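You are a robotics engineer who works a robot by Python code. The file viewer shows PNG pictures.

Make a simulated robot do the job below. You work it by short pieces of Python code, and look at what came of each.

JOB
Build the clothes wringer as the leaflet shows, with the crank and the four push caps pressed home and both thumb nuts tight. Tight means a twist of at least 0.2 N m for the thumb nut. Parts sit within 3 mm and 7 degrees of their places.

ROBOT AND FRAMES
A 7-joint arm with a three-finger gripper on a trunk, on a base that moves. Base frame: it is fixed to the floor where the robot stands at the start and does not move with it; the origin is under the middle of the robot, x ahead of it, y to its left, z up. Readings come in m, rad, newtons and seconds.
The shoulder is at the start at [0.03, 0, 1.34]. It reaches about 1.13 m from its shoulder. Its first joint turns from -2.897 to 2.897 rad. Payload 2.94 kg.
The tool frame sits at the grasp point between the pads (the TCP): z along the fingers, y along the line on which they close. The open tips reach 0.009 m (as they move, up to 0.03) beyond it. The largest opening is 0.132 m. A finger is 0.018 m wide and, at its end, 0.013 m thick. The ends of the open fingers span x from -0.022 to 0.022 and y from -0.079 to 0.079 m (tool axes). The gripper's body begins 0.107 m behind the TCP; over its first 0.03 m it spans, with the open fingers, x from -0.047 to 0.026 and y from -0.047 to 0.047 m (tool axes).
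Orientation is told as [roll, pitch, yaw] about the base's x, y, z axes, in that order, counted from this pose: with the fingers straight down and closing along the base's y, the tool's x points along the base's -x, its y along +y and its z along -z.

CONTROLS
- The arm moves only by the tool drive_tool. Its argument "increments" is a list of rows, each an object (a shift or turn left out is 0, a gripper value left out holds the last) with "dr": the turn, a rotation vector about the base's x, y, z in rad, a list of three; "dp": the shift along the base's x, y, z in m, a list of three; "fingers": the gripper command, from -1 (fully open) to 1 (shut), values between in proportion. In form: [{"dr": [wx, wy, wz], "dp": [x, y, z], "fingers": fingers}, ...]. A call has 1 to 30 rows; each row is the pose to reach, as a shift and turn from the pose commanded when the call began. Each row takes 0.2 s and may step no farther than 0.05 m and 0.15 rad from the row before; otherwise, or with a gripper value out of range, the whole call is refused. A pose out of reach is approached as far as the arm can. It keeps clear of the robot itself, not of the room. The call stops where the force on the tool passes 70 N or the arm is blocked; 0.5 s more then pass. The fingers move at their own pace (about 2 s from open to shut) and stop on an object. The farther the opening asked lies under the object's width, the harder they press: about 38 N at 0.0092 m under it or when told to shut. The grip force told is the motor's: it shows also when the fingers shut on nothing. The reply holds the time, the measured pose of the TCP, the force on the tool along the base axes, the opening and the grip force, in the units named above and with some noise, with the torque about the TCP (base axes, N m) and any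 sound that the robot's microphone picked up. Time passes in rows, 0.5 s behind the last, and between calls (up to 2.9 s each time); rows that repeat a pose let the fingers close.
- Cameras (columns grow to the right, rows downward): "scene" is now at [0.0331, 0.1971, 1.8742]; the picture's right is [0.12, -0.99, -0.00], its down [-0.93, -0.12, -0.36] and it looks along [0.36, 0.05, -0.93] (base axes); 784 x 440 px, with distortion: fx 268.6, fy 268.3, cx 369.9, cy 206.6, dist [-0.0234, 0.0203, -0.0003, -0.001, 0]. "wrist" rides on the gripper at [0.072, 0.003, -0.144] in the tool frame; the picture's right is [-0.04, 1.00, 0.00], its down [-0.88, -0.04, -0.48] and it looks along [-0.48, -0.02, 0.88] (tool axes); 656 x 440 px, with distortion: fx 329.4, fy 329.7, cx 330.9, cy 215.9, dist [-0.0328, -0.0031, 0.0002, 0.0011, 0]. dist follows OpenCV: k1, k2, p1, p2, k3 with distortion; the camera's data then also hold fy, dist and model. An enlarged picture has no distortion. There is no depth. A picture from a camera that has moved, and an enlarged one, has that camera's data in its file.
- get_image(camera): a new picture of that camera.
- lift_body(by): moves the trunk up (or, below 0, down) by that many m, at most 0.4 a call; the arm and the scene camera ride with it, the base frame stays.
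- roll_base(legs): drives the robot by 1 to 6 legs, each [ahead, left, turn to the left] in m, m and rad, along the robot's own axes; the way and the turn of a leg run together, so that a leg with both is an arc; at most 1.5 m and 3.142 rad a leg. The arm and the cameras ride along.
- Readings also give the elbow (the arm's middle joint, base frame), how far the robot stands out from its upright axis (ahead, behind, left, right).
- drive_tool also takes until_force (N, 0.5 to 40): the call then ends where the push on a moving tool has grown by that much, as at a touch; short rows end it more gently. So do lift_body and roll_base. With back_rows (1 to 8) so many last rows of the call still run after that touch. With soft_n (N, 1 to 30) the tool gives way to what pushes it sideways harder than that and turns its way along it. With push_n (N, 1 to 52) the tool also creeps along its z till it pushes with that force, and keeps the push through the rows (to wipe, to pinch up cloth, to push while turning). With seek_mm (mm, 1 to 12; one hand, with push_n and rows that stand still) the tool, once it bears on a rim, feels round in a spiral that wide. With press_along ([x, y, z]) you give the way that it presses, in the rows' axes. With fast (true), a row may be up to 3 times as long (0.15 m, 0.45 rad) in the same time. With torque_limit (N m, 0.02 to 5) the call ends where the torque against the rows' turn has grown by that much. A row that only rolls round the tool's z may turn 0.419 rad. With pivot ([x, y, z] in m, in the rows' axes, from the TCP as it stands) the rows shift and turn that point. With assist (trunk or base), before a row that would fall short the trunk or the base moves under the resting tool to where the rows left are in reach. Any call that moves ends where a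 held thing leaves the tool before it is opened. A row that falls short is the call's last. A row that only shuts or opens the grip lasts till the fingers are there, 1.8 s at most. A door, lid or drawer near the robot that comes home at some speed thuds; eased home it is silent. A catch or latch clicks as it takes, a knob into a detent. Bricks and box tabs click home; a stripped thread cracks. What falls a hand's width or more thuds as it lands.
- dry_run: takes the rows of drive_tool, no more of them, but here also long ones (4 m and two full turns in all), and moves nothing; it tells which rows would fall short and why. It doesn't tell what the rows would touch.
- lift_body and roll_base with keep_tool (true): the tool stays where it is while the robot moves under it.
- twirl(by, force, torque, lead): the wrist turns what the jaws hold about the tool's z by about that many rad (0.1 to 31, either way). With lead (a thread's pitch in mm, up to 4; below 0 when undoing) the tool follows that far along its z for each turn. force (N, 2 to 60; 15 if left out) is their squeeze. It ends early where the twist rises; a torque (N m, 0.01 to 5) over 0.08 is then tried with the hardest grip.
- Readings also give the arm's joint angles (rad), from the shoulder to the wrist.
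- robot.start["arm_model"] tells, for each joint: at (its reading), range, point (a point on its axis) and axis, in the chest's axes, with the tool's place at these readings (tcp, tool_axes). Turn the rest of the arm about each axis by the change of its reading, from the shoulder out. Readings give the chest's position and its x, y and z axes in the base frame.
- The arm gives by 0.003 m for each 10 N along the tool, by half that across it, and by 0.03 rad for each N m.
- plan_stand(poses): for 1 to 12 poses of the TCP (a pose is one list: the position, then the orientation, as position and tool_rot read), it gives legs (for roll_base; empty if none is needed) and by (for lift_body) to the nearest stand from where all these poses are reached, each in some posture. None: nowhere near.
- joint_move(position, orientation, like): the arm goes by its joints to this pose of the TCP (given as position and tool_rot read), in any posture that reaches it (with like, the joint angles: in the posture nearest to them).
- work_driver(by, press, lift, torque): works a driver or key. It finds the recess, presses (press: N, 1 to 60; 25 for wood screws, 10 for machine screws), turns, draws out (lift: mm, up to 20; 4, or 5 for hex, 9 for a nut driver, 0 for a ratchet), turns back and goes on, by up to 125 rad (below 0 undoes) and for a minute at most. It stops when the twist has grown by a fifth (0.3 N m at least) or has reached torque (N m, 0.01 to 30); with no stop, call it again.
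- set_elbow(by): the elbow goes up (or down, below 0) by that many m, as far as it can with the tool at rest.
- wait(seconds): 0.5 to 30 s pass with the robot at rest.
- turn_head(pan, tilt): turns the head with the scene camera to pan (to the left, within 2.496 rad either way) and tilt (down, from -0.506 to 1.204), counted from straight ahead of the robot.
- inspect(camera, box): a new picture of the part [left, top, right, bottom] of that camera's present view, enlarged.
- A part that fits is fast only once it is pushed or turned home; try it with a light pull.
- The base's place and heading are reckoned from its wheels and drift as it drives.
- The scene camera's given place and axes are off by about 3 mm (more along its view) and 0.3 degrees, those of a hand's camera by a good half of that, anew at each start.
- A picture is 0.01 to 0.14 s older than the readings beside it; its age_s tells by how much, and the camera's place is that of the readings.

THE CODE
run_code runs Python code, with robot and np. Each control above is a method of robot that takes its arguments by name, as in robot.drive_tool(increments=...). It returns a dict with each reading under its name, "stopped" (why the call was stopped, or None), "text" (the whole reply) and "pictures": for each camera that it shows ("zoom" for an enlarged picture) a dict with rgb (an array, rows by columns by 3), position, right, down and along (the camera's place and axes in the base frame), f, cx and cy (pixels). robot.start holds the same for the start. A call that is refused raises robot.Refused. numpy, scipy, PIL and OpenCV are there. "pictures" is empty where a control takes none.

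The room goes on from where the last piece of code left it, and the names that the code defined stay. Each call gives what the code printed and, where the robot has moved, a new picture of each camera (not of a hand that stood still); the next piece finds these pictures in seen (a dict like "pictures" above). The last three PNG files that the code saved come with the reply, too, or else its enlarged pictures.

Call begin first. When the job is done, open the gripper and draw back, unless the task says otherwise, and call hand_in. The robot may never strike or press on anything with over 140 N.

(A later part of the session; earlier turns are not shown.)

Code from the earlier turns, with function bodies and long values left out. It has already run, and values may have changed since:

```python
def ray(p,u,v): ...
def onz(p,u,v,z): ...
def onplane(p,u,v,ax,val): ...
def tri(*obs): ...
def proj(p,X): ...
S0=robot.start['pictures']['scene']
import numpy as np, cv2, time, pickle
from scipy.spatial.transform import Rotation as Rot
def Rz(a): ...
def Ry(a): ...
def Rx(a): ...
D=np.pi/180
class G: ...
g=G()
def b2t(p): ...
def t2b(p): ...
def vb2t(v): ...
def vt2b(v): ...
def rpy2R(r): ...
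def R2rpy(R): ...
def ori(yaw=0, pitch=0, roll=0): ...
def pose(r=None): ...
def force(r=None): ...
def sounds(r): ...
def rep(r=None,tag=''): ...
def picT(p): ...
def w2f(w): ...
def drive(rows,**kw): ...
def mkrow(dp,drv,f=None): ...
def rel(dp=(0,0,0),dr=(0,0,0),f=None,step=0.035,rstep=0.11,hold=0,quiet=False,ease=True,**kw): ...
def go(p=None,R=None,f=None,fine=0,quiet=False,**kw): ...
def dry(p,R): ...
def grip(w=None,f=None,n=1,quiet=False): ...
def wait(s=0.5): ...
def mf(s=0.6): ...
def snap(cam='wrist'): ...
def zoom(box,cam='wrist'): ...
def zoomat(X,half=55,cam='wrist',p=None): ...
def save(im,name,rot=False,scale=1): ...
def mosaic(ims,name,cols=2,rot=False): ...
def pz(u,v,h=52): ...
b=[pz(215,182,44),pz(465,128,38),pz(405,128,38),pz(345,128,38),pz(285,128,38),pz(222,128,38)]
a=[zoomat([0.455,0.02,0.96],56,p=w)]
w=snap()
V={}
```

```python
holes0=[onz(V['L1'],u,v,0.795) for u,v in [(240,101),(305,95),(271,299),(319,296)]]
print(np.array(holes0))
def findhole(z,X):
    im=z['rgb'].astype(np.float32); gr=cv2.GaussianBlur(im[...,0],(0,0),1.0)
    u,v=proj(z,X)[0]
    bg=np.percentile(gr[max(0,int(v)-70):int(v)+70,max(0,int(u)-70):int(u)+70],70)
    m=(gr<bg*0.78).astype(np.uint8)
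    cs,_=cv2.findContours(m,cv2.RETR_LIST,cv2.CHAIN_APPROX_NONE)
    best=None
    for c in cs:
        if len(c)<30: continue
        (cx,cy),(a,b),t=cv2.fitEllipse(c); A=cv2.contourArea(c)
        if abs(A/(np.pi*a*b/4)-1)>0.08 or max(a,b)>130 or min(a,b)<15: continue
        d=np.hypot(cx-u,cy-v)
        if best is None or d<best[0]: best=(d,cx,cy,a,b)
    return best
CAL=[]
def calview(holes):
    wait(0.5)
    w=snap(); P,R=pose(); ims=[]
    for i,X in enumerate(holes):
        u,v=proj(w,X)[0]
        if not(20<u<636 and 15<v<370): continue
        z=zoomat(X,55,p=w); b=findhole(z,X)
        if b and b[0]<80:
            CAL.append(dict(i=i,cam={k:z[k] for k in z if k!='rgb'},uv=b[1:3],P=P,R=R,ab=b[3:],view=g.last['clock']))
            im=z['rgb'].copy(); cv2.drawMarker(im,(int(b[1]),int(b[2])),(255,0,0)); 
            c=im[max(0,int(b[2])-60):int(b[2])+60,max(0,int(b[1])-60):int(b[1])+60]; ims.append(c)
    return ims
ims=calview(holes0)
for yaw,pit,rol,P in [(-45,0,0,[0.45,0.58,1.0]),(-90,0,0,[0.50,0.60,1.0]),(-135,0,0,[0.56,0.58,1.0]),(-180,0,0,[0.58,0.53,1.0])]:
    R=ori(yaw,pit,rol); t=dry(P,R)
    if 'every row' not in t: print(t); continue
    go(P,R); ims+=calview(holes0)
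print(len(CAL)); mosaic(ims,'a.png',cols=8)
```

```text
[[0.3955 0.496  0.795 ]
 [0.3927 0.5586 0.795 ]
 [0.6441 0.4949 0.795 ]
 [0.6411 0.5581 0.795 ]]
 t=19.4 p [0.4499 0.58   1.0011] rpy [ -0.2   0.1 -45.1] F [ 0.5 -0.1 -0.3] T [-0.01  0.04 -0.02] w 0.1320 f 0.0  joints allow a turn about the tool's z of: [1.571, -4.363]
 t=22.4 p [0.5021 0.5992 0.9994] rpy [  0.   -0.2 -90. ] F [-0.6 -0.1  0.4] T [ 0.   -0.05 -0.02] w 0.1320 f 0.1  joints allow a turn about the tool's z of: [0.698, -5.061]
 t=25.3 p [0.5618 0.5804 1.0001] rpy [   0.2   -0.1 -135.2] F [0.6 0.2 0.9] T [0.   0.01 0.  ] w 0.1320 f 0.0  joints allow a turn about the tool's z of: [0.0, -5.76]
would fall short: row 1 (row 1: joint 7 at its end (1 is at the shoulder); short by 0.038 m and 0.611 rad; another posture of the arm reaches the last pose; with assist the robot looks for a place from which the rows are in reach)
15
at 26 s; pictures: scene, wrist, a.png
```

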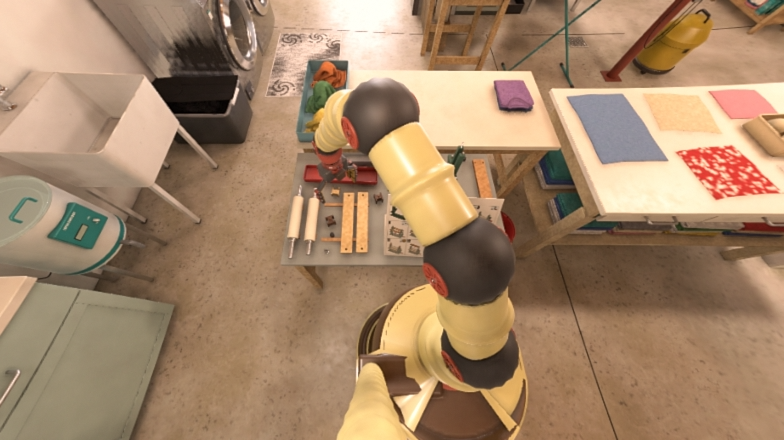

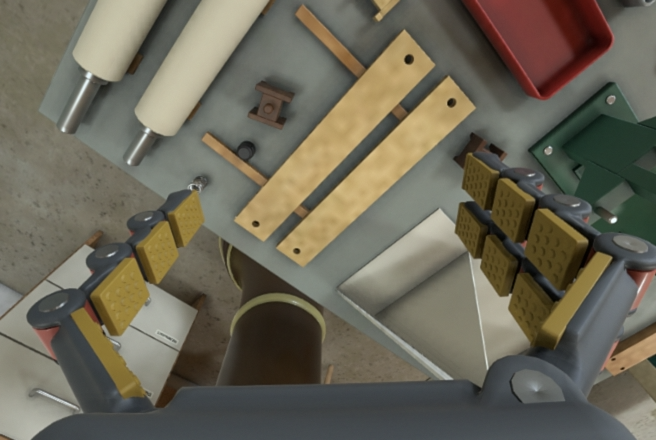

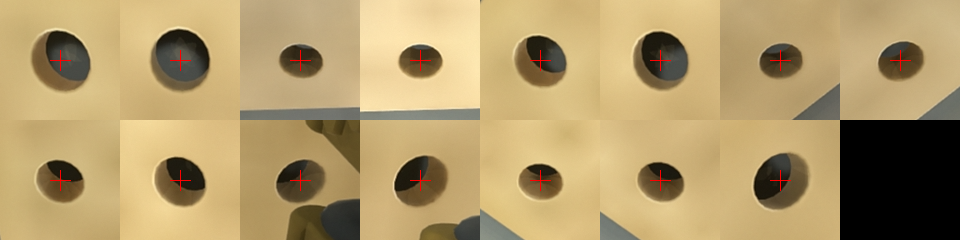

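```python
ims=[]
for yaw,pit,rol,P in [(-60,0,0,[0.5,0.55,1.02]),(0,20,0,[0.52,0.53,0.98]),(0,0,-18,[0.46,0.56,0.98]),(0,-15,0,[0.38,0.53,0.98]),(45,0,0,[0.45,0.52,1.0]),(90,0,0,[0.52,0.50,1.0]),(135,0,0,[0.56,0.52,1.0]),(180,0,0,[0.58,0.53,1.0]),(180,20,0,[0.50,0.53,0.98])]:
    R=ori(yaw,pit,rol); t=dry(P,R)
    if 'every row' not in t: print(t); continue
    go(P,R); ims+=calview(holes0)
print(len(CAL)); mosaic(ims,'a.png',cols=10)
```

```text
t=28.9 p [0.4982 0.5495 1.0189] rpy [  0.1   0.4 -59.9] F [-0.8 -0.1 -0.5] T [0.01 0.02 0.03] w 0.1320 f 0.0  joints allow a turn about the tool's z of: [1.396, -4.538]
 t=32.4 p [0.5186 0.5305 0.9808] rpy [-0.  19.9  0.2] F [-0.2 -0.2  0. ] T [ 0.03 -0.02  0.01] w 0.1320 f 0.2  joints allow a turn about the tool's z of: [2.618, -3.316]
 t=34.8 p [0.4588 0.5589 0.9819] rpy [-17.6  -0.3  -0.2] F [-0.4  0.5  0.6] T [-0.01 -0.04 -0.04] w 0.1320 f 0.0  joints allow a turn about the tool's z of: [1.92, -4.014]
 t=36.9 p [0.3813 0.5303 0.9784] rpy [ -0.1 -15.    0.1] F [ 0.8 -0.3  0.4] T [-0.03 -0.02 -0.01] w 0.1320 f 0.0  joints allow a turn about the tool's z of: [1.745, -5.934]
 t=39.8 p [0.4477 0.5214 1.001 ] rpy [-0.1  0.  45.2] F [-0.3 -0.3  0.3] T [0.02 0.01 0.01] w 0.1320 f 0.0  joints allow a turn about the tool's z of: [3.142, -2.793]
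 t=42.7 p [0.5206 0.4984 1.0002] rpy [ 0.3  0.2 90.3] F [-0.5  0.1 -1. ] T [ 0.01 -0.    0.01] w 0.1320 f 0.1  joints allow a turn about the tool's z of: [4.014, -1.92]
 t=45.7 p [0.5597 0.5218 0.9991] rpy [ -0.2  -0.3 134.6] F [-0.2  0.4  0. ] T [-0.04 -0.    0.01] w 0.1320 f 0.1  joints allow a turn about the tool's z of: [4.887, -1.047]
 t=48.6 p [0.5809 0.528  1.0008] rpy [  -0.2   -0.2 -179.9] F [-0.6 -0.4 -0.4] T [ 0.    0.02 -0.01] w 0.1320 f 0.1  joints allow a turn about the tool's z of: [5.585, -0.349]
 t=51.6 p [0.4999 0.5298 0.9812] rpy [   0.3   20.  -179.6] F [0.2 0.4 0.3] T [-0.05  0.04  0.01] w 0.1320 f 0.3  joints allow a turn about the tool's z of: [5.061, -2.443]
46
at 52 s; pictures: scene, wrist, a.png
```

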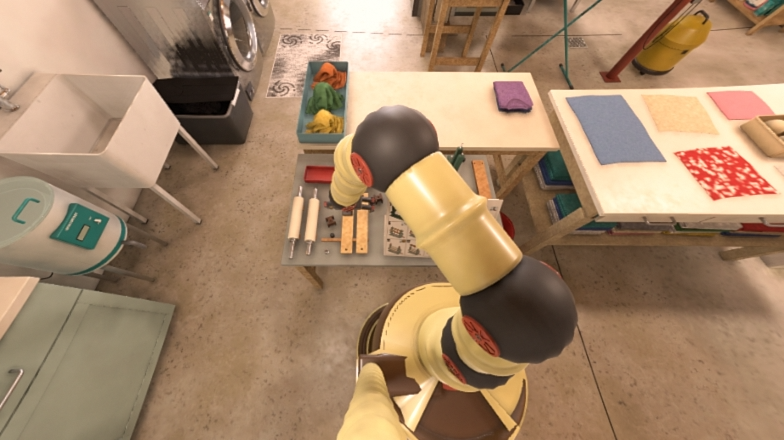

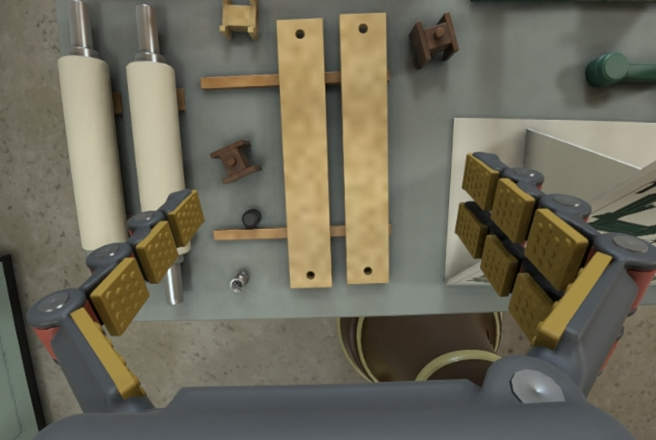

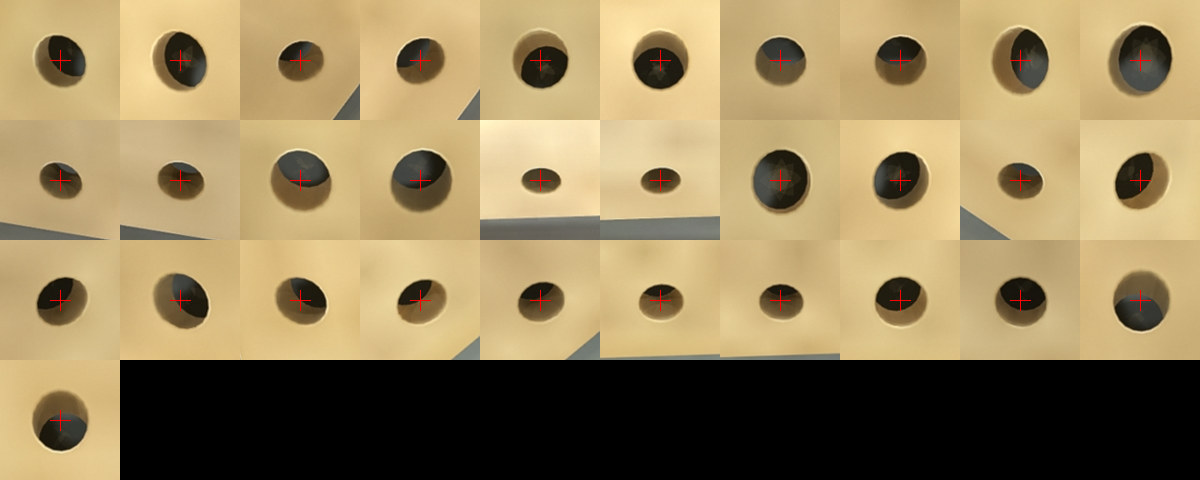

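```python
from scipy.optimize import least_squares
def corr(cam,x):
    C=np.stack([cam['right'],cam['down'],cam['along']],1)
    U,_,Vt=np.linalg.svd(C); C=U@Vt
    q=dict(cam); q['position']=np.array(cam['position'])+C@x[:3]
    C2=C@Rot.from_rotvec(x[3:6]).as_matrix()
    q['right'],q['down'],q['along']=C2.T
    return q
def res(x,use=True):
    o=[]
    for c in CAL:
        X=x[6+3*c['i']:9+3*c['i']]
        cam=corr(c['cam'],x[:6] if use else np.zeros(6))
        d=(X-cam['position'])@cam['along']
        o+=list((proj(cam,X)[0]-c['uv'])*d/cam['f']*1000)
    return np.array(o)
x0=np.concatenate([np.zeros(6),np.ravel(holes0)])
s0=least_squares(lambda x:res(x,False),x0); print('uncorr rms mm',np.sqrt(np.mean(s0.fun**2)))
s=least_squares(res,x0); print('rms mm',np.sqrt(np.mean(s.fun**2)))
print(s.x[:3]*1000,s.x[3:6]/D); print(s.x[6:].reshape(4,3))
cov=np.linalg.inv(s.jac.T@s.jac)*np.mean(s.fun**2); print(np.sqrt(np.diag(cov))[:6]*[1000,1000,1000,57,57,57])
print(np.round(s.fun.reshape(-1,2),2).T)
c=CAL[0]; print(c['R'].T@(c['cam']['position']-c['P']), c['R'].T@np.stack([c['cam'][k] for k in('right','down','along')],1))
for c in CAL[::4]: print(c['R'].T@(c['cam']['position']-c['P']), max(c['ab'])*np.linalg.norm(s.x[6+3*c['i']:9+3*c['i']]-c['cam']['position'])/c['cam']['f'])
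```

```text
uncorr rms mm 0.8149740252649131
rms mm 0.5261600572175683
[ 1.6179 -1.4917 -0.9438] [-0.2317 -0.1258  0.1537]
[[0.3979 0.4923 0.7769]
 [0.3952 0.5584 0.777 ]
 [0.6584 0.491  0.7781]
 [0.656  0.5568 0.7778]]
[0.9542 1.0006 1.0267 0.133  0.1442 0.1329]
[[-0.12 -0.31  0.21 -0.09  0.29  0.33  0.22  0.3  -0.9  -1.02 -0.2  -0.29 -0.31 -0.41 -0.07 -0.5  -0.6  -0.65 -0.58  0.59  0.41  0.31  0.08  0.82
   0.77  0.72  0.59 -0.54 -0.56 -0.03 -0.22  0.65  0.69  0.93 -0.17 -0.16 -0.33 -0.43  0.48  0.48  0.8   0.78 -0.57 -0.52 -0.44 -0.42]
 [ 0.2   0.14 -0.4  -0.38 -0.76 -0.73 -0.53 -0.41  0.44  0.37  0.65  0.28 -0.51 -0.63 -0.18  0.44  0.49  0.56  0.58  0.29  0.37 -0.59 -0.26  0.66
   0.69  0.42  0.49  0.4   0.43  0.69  0.62  0.46  0.4   0.15 -1.32 -1.12 -0.79 -0.98  0.09  0.11  0.3   0.13 -0.26 -0.35 -0.28 -0.37]]
[ 0.0716  0.0046 -0.1441] [[-0.0454 -0.8791 -0.4746]
 [ 0.999  -0.0395 -0.0221]
 [ 0.0007 -0.4751  0.8799]]
[ 0.0716  0.0046 -0.1441] 0.011752577872174891
[ 0.0705  0.0034 -0.1432] 0.01085168639199719
[ 0.0714  0.0043 -0.1425] 0.010147360828477283
[ 0.0717  0.0029 -0.1436] 0.009838682884688844
[ 0.0731  0.0039 -0.1443] 0.012666313643418206
[ 0.0727  0.0032 -0.1458] 0.011517985954649448
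[ 0.0732  0.0026 -0.1434] 0.013035455824677383
[ 0.0746  0.0046 -0.1443] 0.011173582840859666
[ 0.0724  0.0015 -0.144 ] 0.011537646604812001
[ 0.0705  0.0031 -0.1435] 0.012360408335940152
[ 0.0726  0.0024 -0.1432] 0.009942961208645684
[ 0.071   0.0033 -0.1445] 0.012277790159842525
at 52 s; pictures: none, as the robot has not moved
```

```python
def camC(cam): return np.stack([cam['right'],cam['down'],cam['along']],1)
vs={}
for c in CAL: vs.setdefault(c['view'],c)
Cm=Rot.from_matrix([c['R'].T@camC(c['cam']) for c in vs.values()]).mean().as_matrix()
tm=np.mean([c['R'].T@(c['cam']['position']-c['P']) for c in vs.values()],0)
print(tm,Cm)
for k,c in vs.items():
    print(k, (c['cam']['position']-c['P']-c['R']@tm)*1000, Rot.from_matrix(camC(c['cam'])@(c['R']@Cm).T).as_rotvec()/D)
def res2(x):
    o=[]
    for c in CAL:
        X=x[6+3*c['i']:9+3*c['i']]
        cam=dict(c['cam']); cam['position']=c['P']+c['R']@tm; cam['right'],cam['down'],cam['along']=(c['R']@Cm).T
        cam=corr(cam,x[:6])
        d=(X-cam['position'])@cam['along']
        o+=list((proj(cam,X)[0]-c['uv'])*d/cam['f']*1000)
    return np.array(o)
s2=least_squares(res2,x0); print('rms mm',np.sqrt(np.mean(s2.fun**2)))
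print(s2.x[:3]*1000,s2.x[3:6]/D); print(s2.x[6:].reshape(4,3))
print(np.round(s2.fun.reshape(-1,2),2).T)
for i in range(5):
    r=wait(0.5); w=snap(); print(r['position'],r['tool_rot'],t2b(w['position']),w['along'],r['chest position'])
```

```text
[ 0.0722  0.0034 -0.1439] [[-0.0434 -0.8788 -0.4752]
 [ 0.9991 -0.0383 -0.0203]
 [-0.0004 -0.4756  0.8796]]
17.2 [0.5766 1.2488 0.1912] [-0.0619  0.0372 -0.1109]
19.9 [ 1.2634 -1.1604 -0.6425] [-0.0375  0.0368  0.1533]
22.9 [ 0.9139 -0.7609 -1.3639] [ 0.1117  0.0248 -0.0699]
25.8 [-0.6677 -0.0838 -0.2458] [-0.0294 -0.0099  0.0668]
29.4 [0.0615 1.0309 0.4041] [-0.0266 -0.0516 -0.017 ]
32.9 [ 0.1708 -0.1822  2.023 ] [ 0.017   0.096  -0.0575]
35.3 [-1.0426 -0.8391 -0.2758] [-0.0221  0.0146  0.0613]
37.4 [-2.4198  1.2171 -0.1773] [-0.048  -0.015  -0.0061]
40.3 [ 1.191  -1.4293  0.1706] [-0.0066  0.08    0.1219]
43.2 [ 0.2573  1.6571 -0.3837] [ 0.0772  0.0044 -0.0696]
46.2 [ 0.4211 -1.0412  0.0693] [-0.0202  0.0368 -0.0801]
49.1 [ 0.3821  0.9422 -0.7218] [-0.002   0.06   -0.0287]
52.1 [-1.3031  0.0723  0.1877] [-0.0192  0.0747  0.0063]
rms mm 0.5485456729689558
[-1.7287 -0.254  -1.7826] [-0.173   0.411  -0.2063]
[[0.3987 0.4913 0.779 ]
 [0.3955 0.5572 0.779 ]
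 [0.6592 0.492  0.7793]
 [0.6559 0.558  0.7793]]
[[ 0.31  0.28 -0.22 -0.25  0.77  0.64  0.27  0.05  0.07  0.12 -0.23 -0.29 -0.15 -0.25  0.04  0.41  0.5   0.55  0.63  0.27  0.55 -0.04  0.29 -0.23
  -0.38 -0.5  -0.45  0.29  0.46  0.01  0.2  -0.82 -0.74 -0.58 -0.84 -0.91 -0.44 -0.55  1.05  1.02 -0.4  -0.34 -0.    0.02 -0.02 -0.17]
 [ 0.2   0.26 -0.15 -0.18  1.41  1.48  0.3   0.34 -0.1   0.   -0.06 -0.03  0.03  0.02 -0.12 -0.04 -0.13  0.37  0.22 -1.41 -1.24 -0.29 -0.33  0.14
   0.11 -0.1  -0.22 -1.26 -1.22 -0.51 -0.51 -0.33 -0.48 -0.17  1.03  0.88  0.62  0.73 -0.64 -0.64 -0.06 -0.13  0.61  0.78  0.44  0.38]]
[0.4155, 0.5979, 0.981] [0.006, 0.349, -2.986] [0.433  0.5982 1.1411] [-0.1471  0.0137 -0.989 ] [-0.0325, 0.2632, 1.346]
[0.4155, 0.5979, 0.981] [0.006, 0.349, -2.986] [0.433  0.5982 1.1411] [-0.1471  0.0137 -0.989 ] [-0.0325, 0.2632, 1.346]
[0.4155, 0.5979, 0.981] [0.006, 0.349, -2.986] [0.433  0.5982 1.1411] [-0.1471  0.0137 -0.989 ] [-0.0325, 0.2632, 1.346]
[0.4155, 0.5979, 0.981] [0.006, 0.349, -2.986] [0.433  0.5982 1.1411] [-0.1471  0.0137 -0.989 ] [-0.0325, 0.2632, 1.346]
[0.4155, 0.5979, 0.981] [0.006, 0.349, -2.986] [0.433  0.5982 1.1411] [-0.1471  0.0137 -0.989 ] [-0.0325, 0.2632, 1.346]
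at 55 s; pictures: scene, wrist
```

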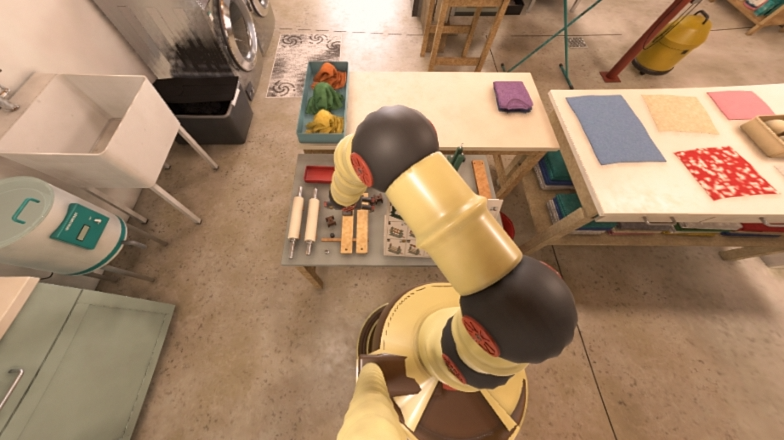

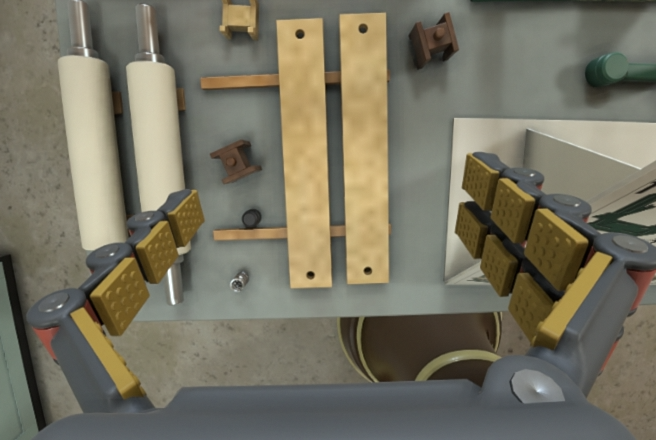

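```python
H=s.x[6:].reshape(4,3)
cum=np.zeros(3); log=[]
def meas():
    w=snap(); o=[]
    for X in H[[2,3]]:
        z=zoomat(X,55,p=w); b=findhole(z,X); 
        o.append([(b[1]-z['cx'])/z['f'],(b[2]-z['cy'])/z['f']])
    return w,np.array(o).mean(0)
w0,o0=meas(); P0,_=pose(); C0=camC(w0); dep=(H[2:].mean(0)-w0['position'])@w0['along']
Xc=np.array([o0[0]*dep,o0[1]*dep,dep])
for d in [(0.001,0,0),(0.001,0,0),(0.002,0,0),(-0.004,0,0),(0,0.001,0),(0,0.002,0),(0,-0.003,0),(0.03,0.02,0),(-0.03,-0.02,0),(0,0,0.02),(0,0,-0.02),(0,0,0)]:
    r=rel(d,quiet=True); cum+=d
    w,o=meas(); P,_=pose()
    Y=Xc-C0.T@cum; pred=Y[:2]/Y[2]
    print(cum*1000,'tcp',(P-P0-cum)*1000,'cam',(w['position']-w0['position']-cum)*1000,'img mm',np.round((o-pred)*Y[2]*1000,2),r['joint angles'],r['chest position'])
```

```text
[1. 0. 0.] tcp [-0.7823  0.7763 -1.1   ] cam [-1.0642  0.9197  0.4   ] img mm [ 0.88 -0.51] [-0.623, 0.244, 0.942, 1.606, -1.29, 0.213, -1.269] [-0.0323, 0.2635, 1.346]
[2. 0. 0.] tcp [ 0.3044  1.8787 -1.3   ] cam [ 1.2488  1.4336 -0.6   ] img mm [1.07 1.02] [-0.62, 0.251, 0.934, 1.606, -1.286, 0.211, -1.276] [-0.0324, 0.2633, 1.346]
[4. 0. 0.] tcp [ 1.5284  1.7993 -0.8   ] cam [1.8595 0.6372 0.3   ] img mm [0.5  1.54] [-0.616, 0.257, 0.929, 1.606, -1.285, 0.211, -1.279] [-0.0323, 0.2633, 1.346]
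[0. 0. 0.] tcp [-0.0395  0.4104 -1.4   ] cam [ 1.1225  0.7416 -0.4   ] img mm [-0.12  1.15] [-0.62, 0.243, 0.948, 1.602, -1.293, 0.211, -1.267] [-0.0327, 0.2631, 1.346]
[0. 1. 0.] tcp [-1.6168  0.355  -0.8   ] cam [ 0.6034  0.3251 -1.    ] img mm [0.13 0.73] [-0.623, 0.243, 0.946, 1.602, -1.292, 0.213, -1.267] [-0.0326, 0.2632, 1.346]
[0. 3. 0.] tcp [-0.2321  0.1696 -0.5   ] cam [ 0.3663  0.7876 -1.6   ] img mm [-0.03  0.88] [-0.625, 0.248, 0.941, 1.602, -1.288, 0.213, -1.269] [-0.0325, 0.2634, 1.346]
[0. 0. 0.] tcp [-1.424   0.6182 -0.4   ] cam [ 1.2312  0.1185 -0.4   ] img mm [0.14 0.51] [-0.621, 0.237, 0.951, 1.604, -1.295, 0.211, -1.264] [-0.0326, 0.2631, 1.346]
[30. 20.  0.] tcp [ 0.6295 -0.5312 -0.5   ] cam [ 2.0437 -0.5413 -0.7   ] img mm [-1.2   0.82] [-0.616, 0.377, 0.778, 1.616, -1.197, 0.218, -1.368] [-0.0304, 0.2647, 1.3455]
[0. 0. 0.] tcp [-0.3905  0.7665  0.1   ] cam [0.3759 1.157  0.6   ] img mm [0.18 1.3 ] [-0.621, 0.243, 0.939, 1.609, -1.295, 0.211, -1.265] [-0.0335, 0.2625, 1.3462]
[ 0.  0. 20.] tcp [ 0.2869  0.5637 -1.2   ] cam [ 0.6331  1.5229 -0.1   ] img mm [-0.12  0.81] [-0.62, 0.246, 0.859, 1.677, -1.248, 0.215, -1.312] [-0.0332, 0.2628, 1.3461]
[0. 0. 0.] tcp [ 0.0694  1.8097 -2.7   ] cam [ 1.1127  1.3498 -1.6   ] img mm [0.66 0.15] [-0.623, 0.244, 0.946, 1.604, -1.3, 0.213, -1.258] [-0.0316, 0.2641, 1.3468]
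[0. 0. 0.] tcp [-0.5289  1.1917 -2.7   ] cam [-0.079   0.8208 -1.7   ] img mm [ 0.34 -0.31] [-0.621, 0.244, 0.946, 1.604, -1.3, 0.211, -1.258] [-0.0328, 0.2631, 1.3457]
at 64 s; pictures: scene, wrist, 215_zoom.png, 218_zoom.png, 219_zoom.png
```

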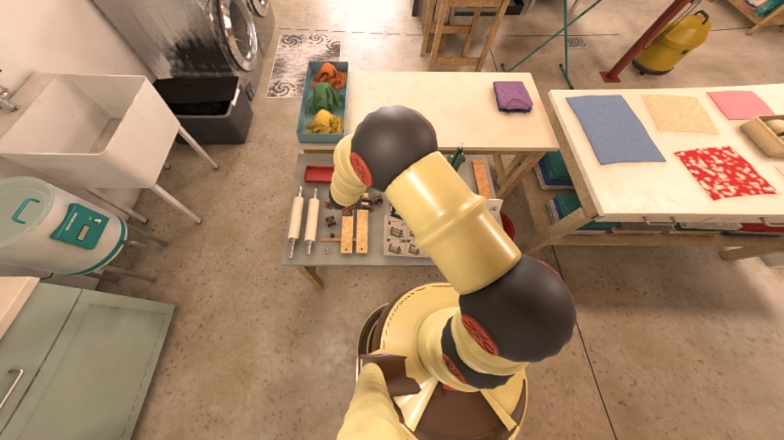

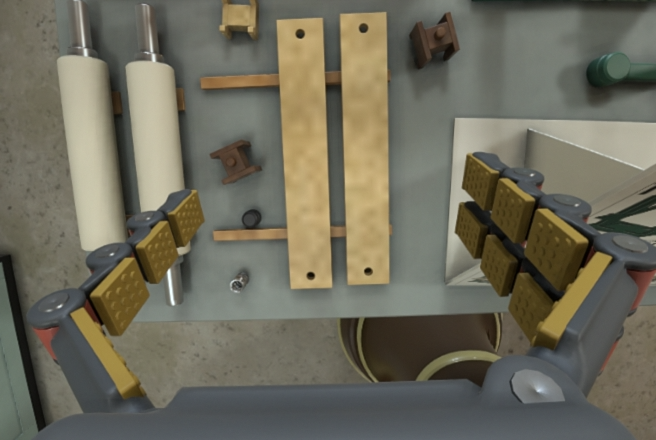

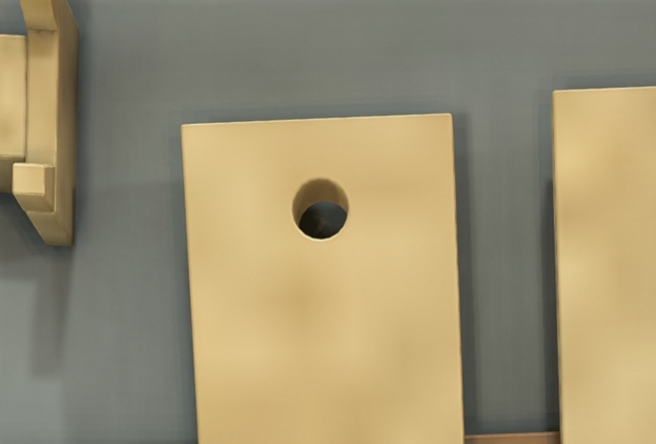

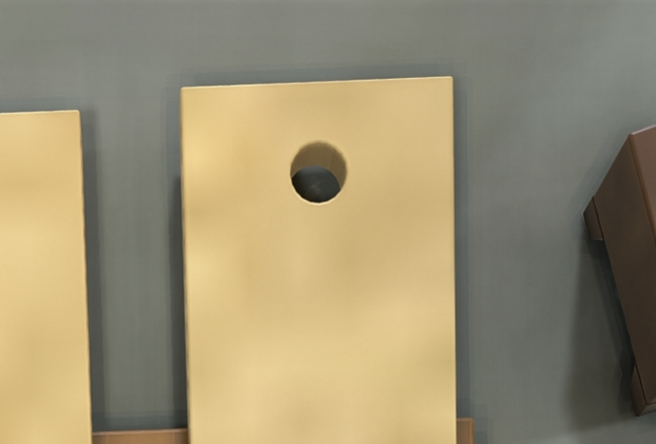

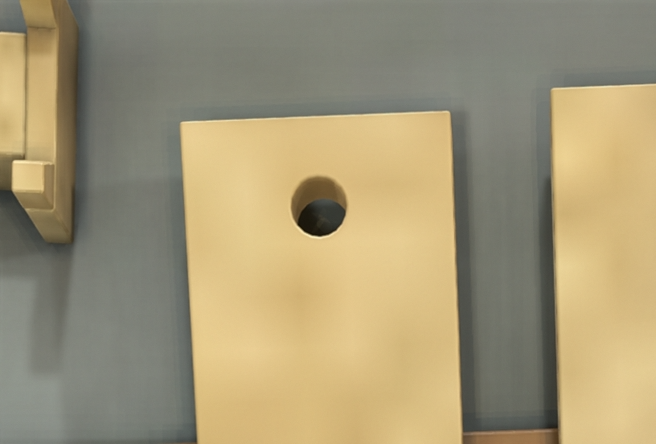

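```python
def avgcam(cam,P,R):
    q=dict(cam); q['position']=0.5*(np.array(cam['position'])+P+R@tm)
    C=Rot.from_matrix([camC(cam),R@Cm]).mean().as_matrix()
    q['right'],q['down'],q['along']=C.T
    return q
CA=[avgcam(c['cam'],c['P'],c['R']) for c in CAL]
def res3(x):
    o=[]
    for c,ca in zip(CAL,CA):
        X=x[6+3*c['i']:9+3*c['i']]
        cam=corr(ca,x[:6]); d=(X-cam['position'])@cam['along']
        o+=list((proj(cam,X)[0]-c['uv'])*d/cam['f']*1000/0.8)
    o+=list(x[:3]/0.0015)+list(x[3:6]/(0.15*D))
    return np.array(o)
s3=least_squares(res3,x0); print('rms mm',np.sqrt(np.mean(s3.fun[:-6]**2))*0.8)
print(s3.x[:3]*1000,s3.x[3:6]/D); H=s3.x[6:].reshape(4,3); print(H)
XC=s3.x[:6].copy()
lib=r'''
def fixcam(p):
    P,R=pose()
    return dict(corr(avgcam(p,P,R),XC),P=P,R=R)
def snap(cam='wrist'):
    p=picT(robot.get_image(camera=cam)['pictures'][cam])
    return fixcam(p) if cam=='wrist' else p
def zoom(box,cam='wrist'):
    p=picT(robot.inspect(camera=cam,box=[int(round(b)) for b in box])['pictures']['zoom'])
    return fixcam(p) if cam=='wrist' else p
def sync():
    P,R=pose(); g.cmd=[P.copy(),R.copy()]
def rel(dp=(0,0,0),dr=(0,0,0),f=None,step=0.035,rstep=0.11,hold=0,quiet=False,ease=True,blend=0.0,**kw):
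    dp=np.array(dp,float); dr=np.array(dr,float)
    n=int(max(1,np.ceil(np.linalg.norm(dp)/step-1e-9),np.ceil(np.linalg.norm(dr)/rstep-1e-9)))
    if f is not None: g.fing=f
    ss=list(np.arange(1,n+1)/n)
    if ease and n>=3:
        ss=[0.4/n]+ss[:-1]+[1-0.4/n,1.0]
    ss+= [1.0]*hold
    s0=0.0
    while ss:
        ch=ss[:30]; ss=ss[30:]
        r=drive([mkrow(dp*(s-s0),dr*(s-s0),f) for s in ch],**kw)
        s0=ch[-1]
        if r['stopped']: break
    if r['stopped'] or any(k in kw for k in('push_n','soft_n','seek_mm','pivot')): sync()
    else:
        g.cmd=[g.cmd[0]+dp,Rot.from_rotvec(dr).as_matrix()@g.cmd[1]]
        P,R=pose(); e=P-g.cmd[0]; er=Rot.from_matrix(R@g.cmd[1].T).as_rotvec()
        if blend:
            if np.linalg.norm(e)>0.004 or np.linalg.norm(er)>0.02: print('  !! far from cmd',e,er); sync()
            else: g.cmd=[g.cmd[0]+blend*e,Rot.from_rotvec(blend*er).as_matrix()@g.cmd[1]]
    if not quiet or r['stopped']: rep(r)
    return r
def go(p=None,R=None,f=None,blend=0.3,**kw):
    p0,Rc=g.cmd
    p=p0 if p is None else np.array(p,float); R=Rc if R is None else R
    return rel(p-p0,Rot.from_matrix(R@Rc.T).as_rotvec(),f=f,blend=blend,**kw)
def sgo(p=None,R=None,**kw):
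    p=g.cmd[0] if p is None else p; R=g.cmd[1] if R is None else R
    t=dry(p,R)
    if 'every row' not in t: raise RuntimeError(t)
    r=go(p,R,**kw)
    if r['stopped']: raise RuntimeError(r['stopped'])
    return r
def sounds(r):
    known=('clock','position','tool_rot','wrist_force','wrist_torque','gripper_width','gripper_force','joint angles','elbow','trunk travel','robot x','stands out','chest','head pan','joints allow')
    return [l for l in r['text'].split('\n') if l.strip() and not l.startswith(known)]
'''
open('lib3.py','w').write(lib); exec(lib); sync()
sgo([0.52,0.50,1.13],ori(90,0,0))
sgo([0.62,0.22,1.13],ori(0,0,0))
V['F1']=snap()
```

```text
rms mm 0.29407864926991456
[ 0.4625 -0.0333 -0.6778] [-0.0685  0.0636  0.0039]
[[0.3984 0.492  0.778 ]
 [0.3956 0.5579 0.778 ]
 [0.6586 0.4914 0.7784]
 [0.6558 0.5572 0.7783]]
 t=68.1 p [0.5208 0.4988 1.1323] rpy [ 0.2  0.3 89.8] F [0.5 1.4 0.4] T [-0.02  0.    0.04] w 0.1320 f 0.0  
 t=72.1 p [0.62   0.2198 1.1311] rpy [-0.3  0.5 -0.1] F [ 0.2 -0.   0.9] T [ 0.03 -0.01  0.01] w 0.1320 f 0.0
at 72 s; pictures: scene, wrist
```

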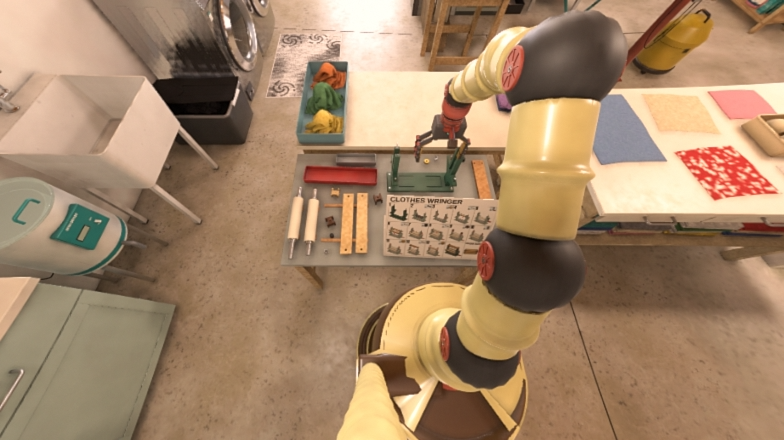

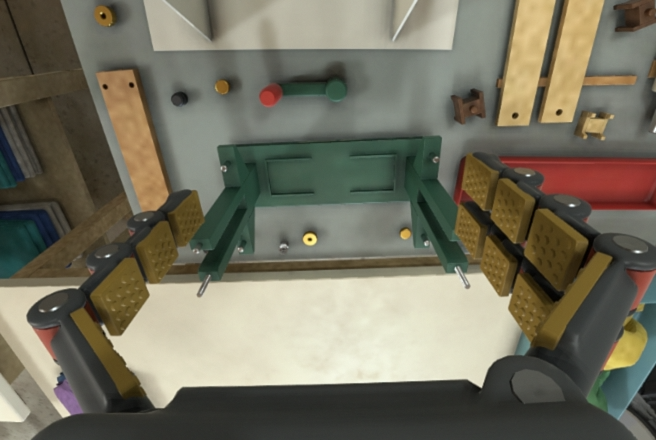

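```python
print(tri((V['F1'],199,295),(picT(S0),396,120)) )
sgo([0.64,0.22,1.08],ori(0,0,0))
w=snap(); V['F2']=w
sgo([0.73,0.21,1.08],ori(-90,0,0))
V['FR1']=snap()
```

```text
(array([0.776 , 0.0698, 1.0012]), array([0.0088, 0.0088]))
 t=73.0 p [0.6414 0.2168 1.0806] rpy [ 0.2  0.2 -0.1] F [-0.3  0.  -0.1] T [-0.02 -0.04  0.01] w 0.1320 f 0.0  
 t=76.8 p [0.7285 0.2104 1.0809] rpy [  0.1  -0.3 -90.2] F [-0.6 -0.2 -0.3] T [ 0.02 -0.01 -0.01] w 0.1320 f 0.0
at 77 s; pictures: scene, wrist
```

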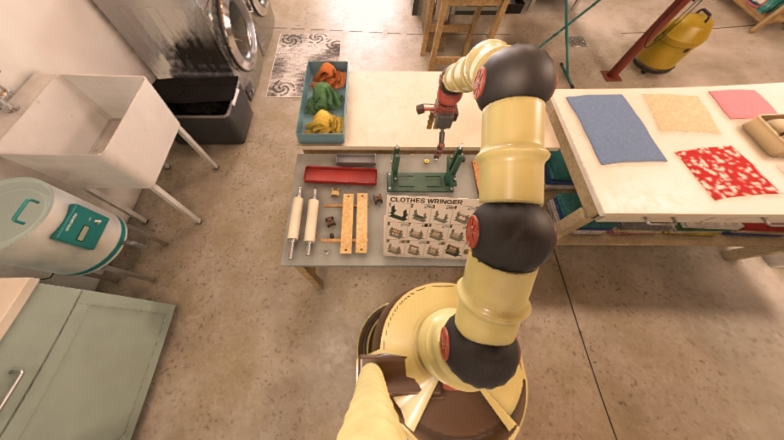

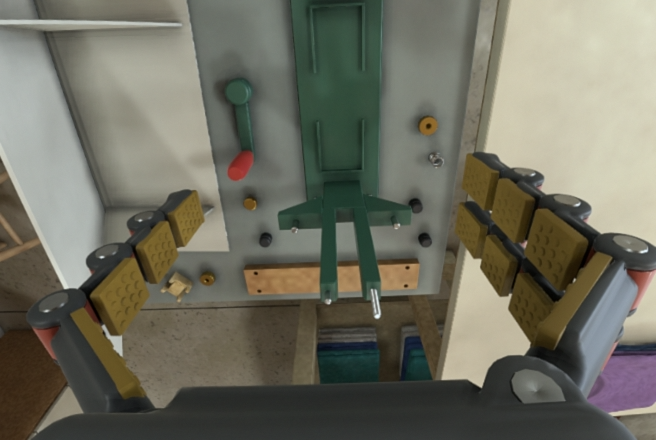

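```python
lib=r'''
import glob
def hires(box=(150,0,500,380),sc=5,cam='wrist'):
    w=snap(cam); H0,W0_=w['rgb'].shape[:2]
    f=w['f']*sc; l,t,r_,b=box
    Wd,Hd=int((r_-l)*sc),int((b-t)*sc); cx=(w['cx']-l)*sc; cy=(w['cy']-t)*sc
    out=np.zeros((Hd,Wd,3),np.float32); wt=np.zeros((Hd,Wd),np.float32)
    tw=W0_/sc; th=H0/sc
    nx=max(1,int(np.ceil((r_-l-tw)/(tw*0.9)))+1); ny=max(1,int(np.ceil((b-t-th)/(th*0.9)))+1)
    for y in (np.linspace(t,b-th,ny) if ny>1 else [np.clip((t+b-th)/2,0,H0-th)]):
        for x in (np.linspace(l,r_-tw,nx) if nx>1 else [np.clip((l+r_-tw)/2,0,W0_-tw)]):
            z=zoom([x,y,x+tw,y+th],cam); k=f/z['f']
            M=np.array([[k,0,cx-k*z['cx']],[0,k,cy-k*z['cy']]])
            h_,w_=z['rgb'].shape[:2]
            ww=np.outer(np.minimum(np.arange(h_),np.arange(h_)[::-1]),np.minimum(np.arange(w_),np.arange(w_)[::-1])).astype(np.float32)
            a=cv2.warpAffine(ww,M,(Wd,Hd)); out+=cv2.warpAffine(z['rgb'].astype(np.float32),M,(Wd,Hd),flags=cv2.INTER_CUBIC)*a[...,None]; wt+=a
    q={k:z[k] for k in z if k!='rgb'}; q.update(f=f,cx=cx,cy=cy,rgb=np.clip(out/np.maximum(wt,1e-6)[...,None],0,255).astype(np.uint8))
    return q
def crop(p,box,sc=1.0):
    l,t,r_,b=[int(x) for x in box]
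    M=np.array([[sc,0,-l*sc],[0,sc,-t*sc]])
    q=dict(p); q['rgb']=cv2.warpAffine(p['rgb'],M,(int((r_-l)*sc),int((b-t)*sc)),flags=cv2.INTER_CUBIC if sc>=1 else cv2.INTER_AREA)
    q['f']=p['f']*sc; q['cx']=(p['cx']-l)*sc; q['cy']=(p['cy']-t)*sc
    if 'fy' in p: q['fy']=p['fy']*sc
    return q
def cropat(p,X,half=0.05,size=600,asp=1.0):
    u,v=proj(p,X)[0]; d=(np.array(X)-p['position'])@p['along']; h=half*p['f']/d
    sc=size/(2*h)
    M=np.array([[sc,0,size/2-u*sc],[0,sc,size*asp/2-v*sc]])
    q=dict(p); q['rgb']=cv2.warpAffine(p['rgb'],M,(size,int(size*asp)),flags=cv2.INTER_CUBIC)
    q['f']=p['f']*sc; q['cx']=(p['cx']-u)*sc+size/2; q['cy']=(p['cy']-v)*sc+size*asp/2
    if 'fy' in p: q['fy']=p['fy']*sc
    return q
def gam(im,gm=0.7):
    return (255*(np.asarray(im)/255.)**gm).astype(np.uint8)
def draw(p,lines=(),pts=(),col=(255,0,0),gm=1.0):
    im=np.ascontiguousarray(gam(p['rgb'],gm))
    for L in lines:
        uv=proj(p,L); cv2.polylines(im,[np.round(uv*16).astype(np.int32)],False,col,1,cv2.LINE_AA,4)
    for X in pts:
        u,v=proj(p,X)[0]; cv2.drawMarker(im,(int(round(u)),int(round(v))),col,cv2.MARKER_CROSS,12,1)
    q=dict(p); q['rgb']=im; return q
def circ(c,r,ax=2,n=32):
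    a=np.linspace(0,2*np.pi,n+1); o=np.zeros((n+1,3)); i,j=[(1,2),(2,0),(0,1)][ax]
    o[:,i]=r*np.cos(a); o[:,j]=r*np.sin(a); return o+np.array(c)
def rect(c,lx,ly,yaw=0):
    o=np.array([[1,1,0],[1,-1,0],[-1,-1,0],[-1,1,0],[1,1,0]])*np.array([lx/2,ly/2,0])
    return o@Rz(yaw*D).T+np.array(c)
def ortho(p,c,half,mm=0.2,ax=2,grid=0.01,gm=1.0,lines=()):
    # rectified picture of the plane through c; ax=2: x up, y left; ax=1: x right, z up; ax=0: y left, z up
    c=np.array(c,float); hx,hy=(half,half) if np.isscalar(half) else half
    s=mm/1000; W=int(2*hx/s); Hh=int(2*hy/s)
    eu,ev={2:([0,-1,0],[-1,0,0]),1:([1,0,0],[0,0,-1]),0:([0,-1,0],[0,0,-1])}[ax]; eu=np.array(eu,float); ev=np.array(ev,float)
    U,Vv=np.meshgrid((np.arange(W)-W/2)*s,(np.arange(Hh)-Hh/2)*s)
    X=c+U.reshape(-1,1)*eu+Vv.reshape(-1,1)*ev
    uv=proj(p,X).astype(np.float32).reshape(Hh,W,2)
    im=np.ascontiguousarray(gam(cv2.remap(p['rgb'],uv[...,0],uv[...,1],cv2.INTER_CUBIC),gm))
    if grid:
        ov=im.copy(); iu=np.argmax(abs(eu)); iv=np.argmax(abs(ev)); tx=[]
        for k in np.arange(np.ceil((c[iu]-hx)/grid),(c[iu]+hx)/grid):
            u=int(round((k*grid-c[iu])*eu[iu]/s+W/2)); cv2.line(ov,(u,0),(u,Hh),(0,255,255),1); tx.append(('%d'%round(k*grid*1000),(u-14,12)))
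        for k in np.arange(np.ceil((c[iv]-hy)/grid),(c[iv]+hy)/grid):
            v=int(round((k*grid-c[iv])*ev[iv]/s+Hh/2)); cv2.line(ov,(0,v),(W,v),(0,255,255),1); tx.append(('%d'%round(k*grid*1000),(1,v+4)))
        im=cv2.addWeighted(im,0.72,ov,0.28,0)
        for t,o in tx:
            cv2.putText(im,t,o,cv2.FONT_HERSHEY_SIMPLEX,0.42,(0,0,0),3,cv2.LINE_AA); cv2.putText(im,t,o,cv2.FONT_HERSHEY_SIMPLEX,0.42,(255,255,0),1,cv2.LINE_AA)
    for L in lines:
        L=np.array(L)-c; uv=np.stack([L@eu/s+W/2,L@ev/s+Hh/2],1)
        cv2.polylines(im,[np.round(uv*16).astype(np.int32)],False,(255,0,0),1,cv2.LINE_AA,4)
    return im
'''
open('lib4.py','w').write(lib); exec(lib)
t0=time.time(); V['FR1h']=hires((150,0,470,340),5); print(time.time()-t0)
A=crop(V['FR1h'],(550,750,1450,1650)); save(gam(A['rgb']),'a.png')
sgo([0.73,0.21,1.08],ori(0,0,0))
sgo([0.73,0.21,1.08],ori(90,0,0))
V['FL1h']=hires((190,0,520,340),5)
B=crop(V['FL1h'],(200,750,1100,1650)); save(gam(B['rgb']),'b.png')
```

```text
16.587902784347534
 t=80.7 p [0.7295 0.2102 1.0799] rpy [-0.3  0.3  0.1] F [ 0.2 -0.1 -1.3] T [ 0.    0.   -0.02] w 0.1320 f 0.1  
 t=84.7 p [0.7293 0.21   1.08  ] rpy [ 0.2 -0.1 90.1] F [ 0.4 -0.2 -0.4] T [ 0.01 -0.03 -0.02] w 0.1320 f 0.1
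at 85 s; pictures: scene, wrist, a.png, b.png
```

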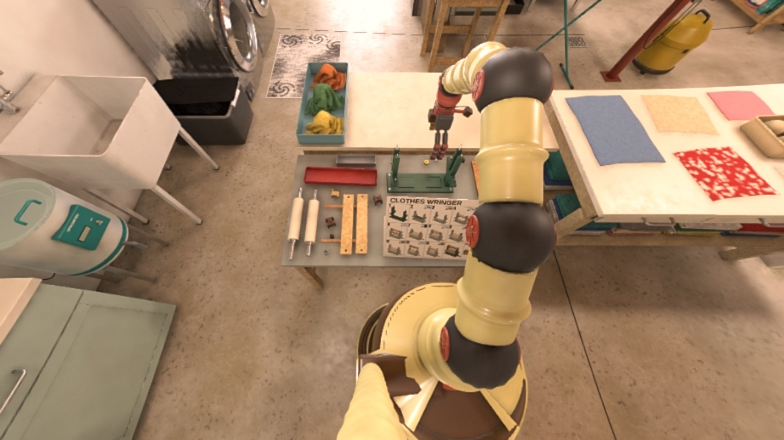

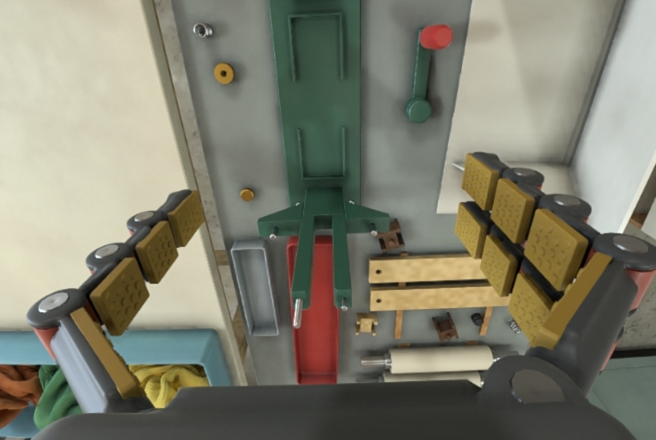

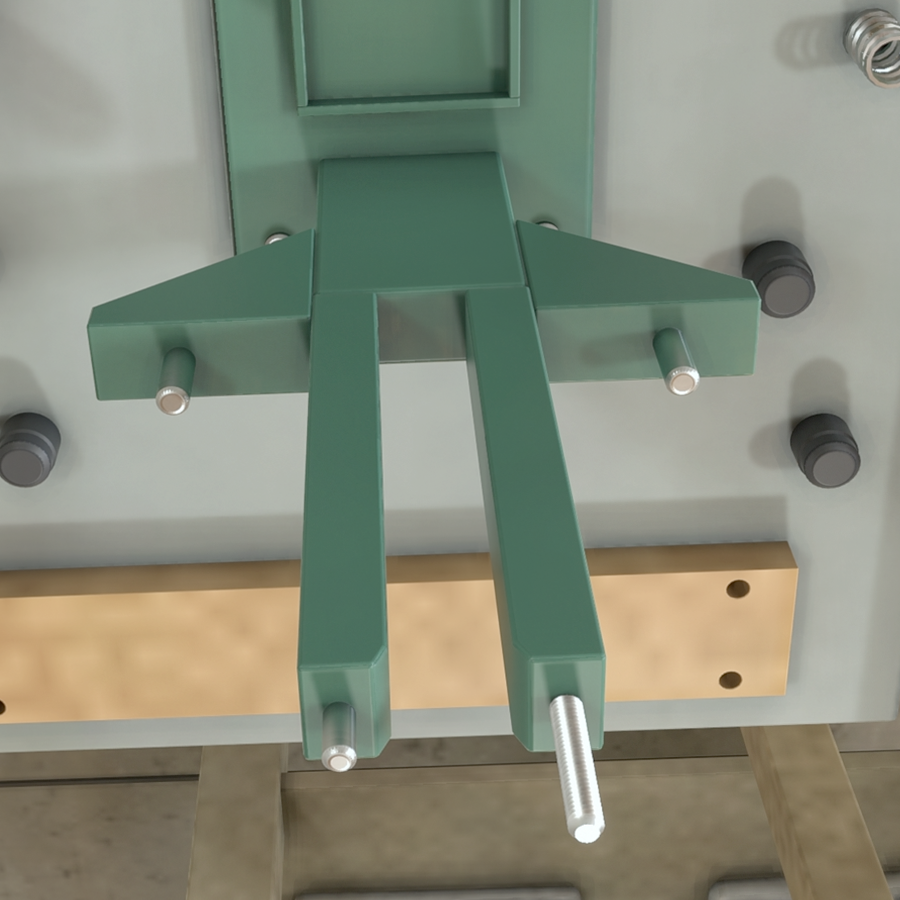

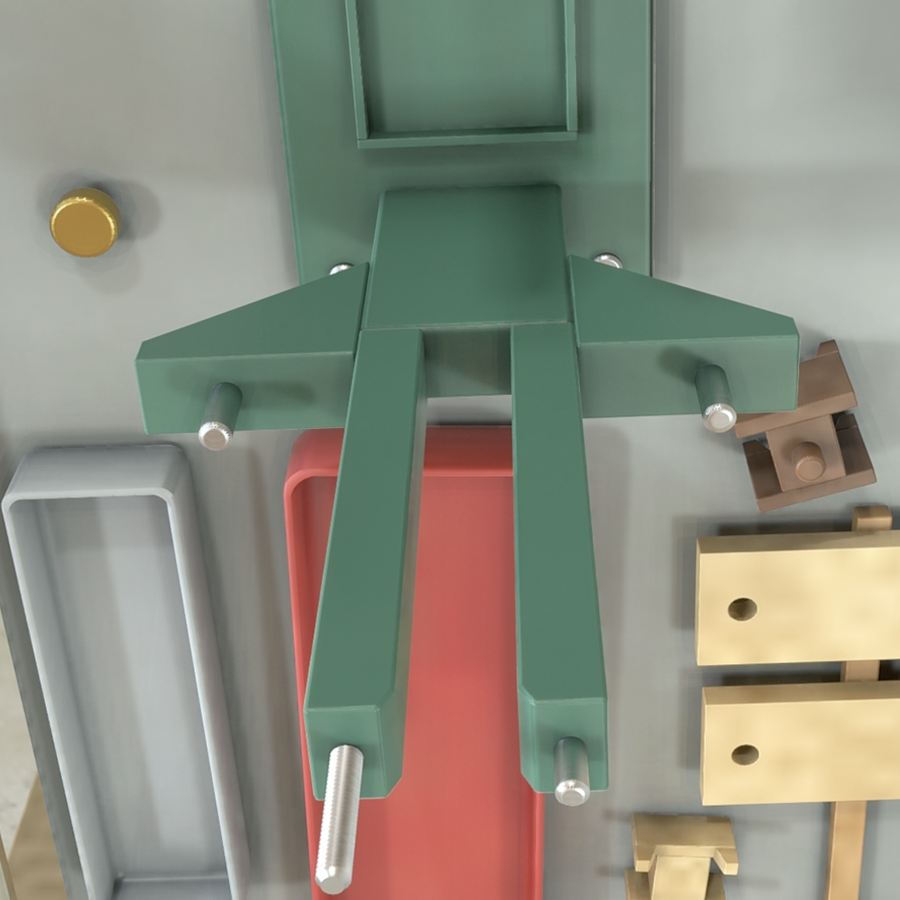

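```python
sgo([0.73,0.07,1.08],ori(90,0,0))
V['FR2h']=hires((200,20,470,260),5); save(gam(V['FR2h']['rgb']),'a.png')
sgo([0.73,0.21,1.08],ori(0,0,0))
sgo([0.73,0.35,1.08],ori(-90,0,0))
V['FL2h']=hires((200,20,470,260),5); save(gam(V['FL2h']['rgb']),'b.png')
```

```text
t=87.0 p [0.7306 0.071  1.081 ] rpy [ 0.2 -0.1 90.1] F [-0.3 -0.6 -0.3] T [ 0.01 -0.01 -0.04] w 0.1320 f 0.1  
 t=91.3 p [0.7307 0.2106 1.0799] rpy [-0.2  0.1  0. ] F [-1.3  0.7 -0.2] T [ 0.    0.   -0.03] w 0.1320 f 0.0  
 t=95.2 p [0.7297 0.3522 1.0805] rpy [ -0.1  -0.3 -90.1] F [-0.  -0.1  1. ] T [-0.01 -0.03  0.  ] w 0.1320 f 0.1
at 95 s; pictures: scene, wrist, a.png, b.png
```

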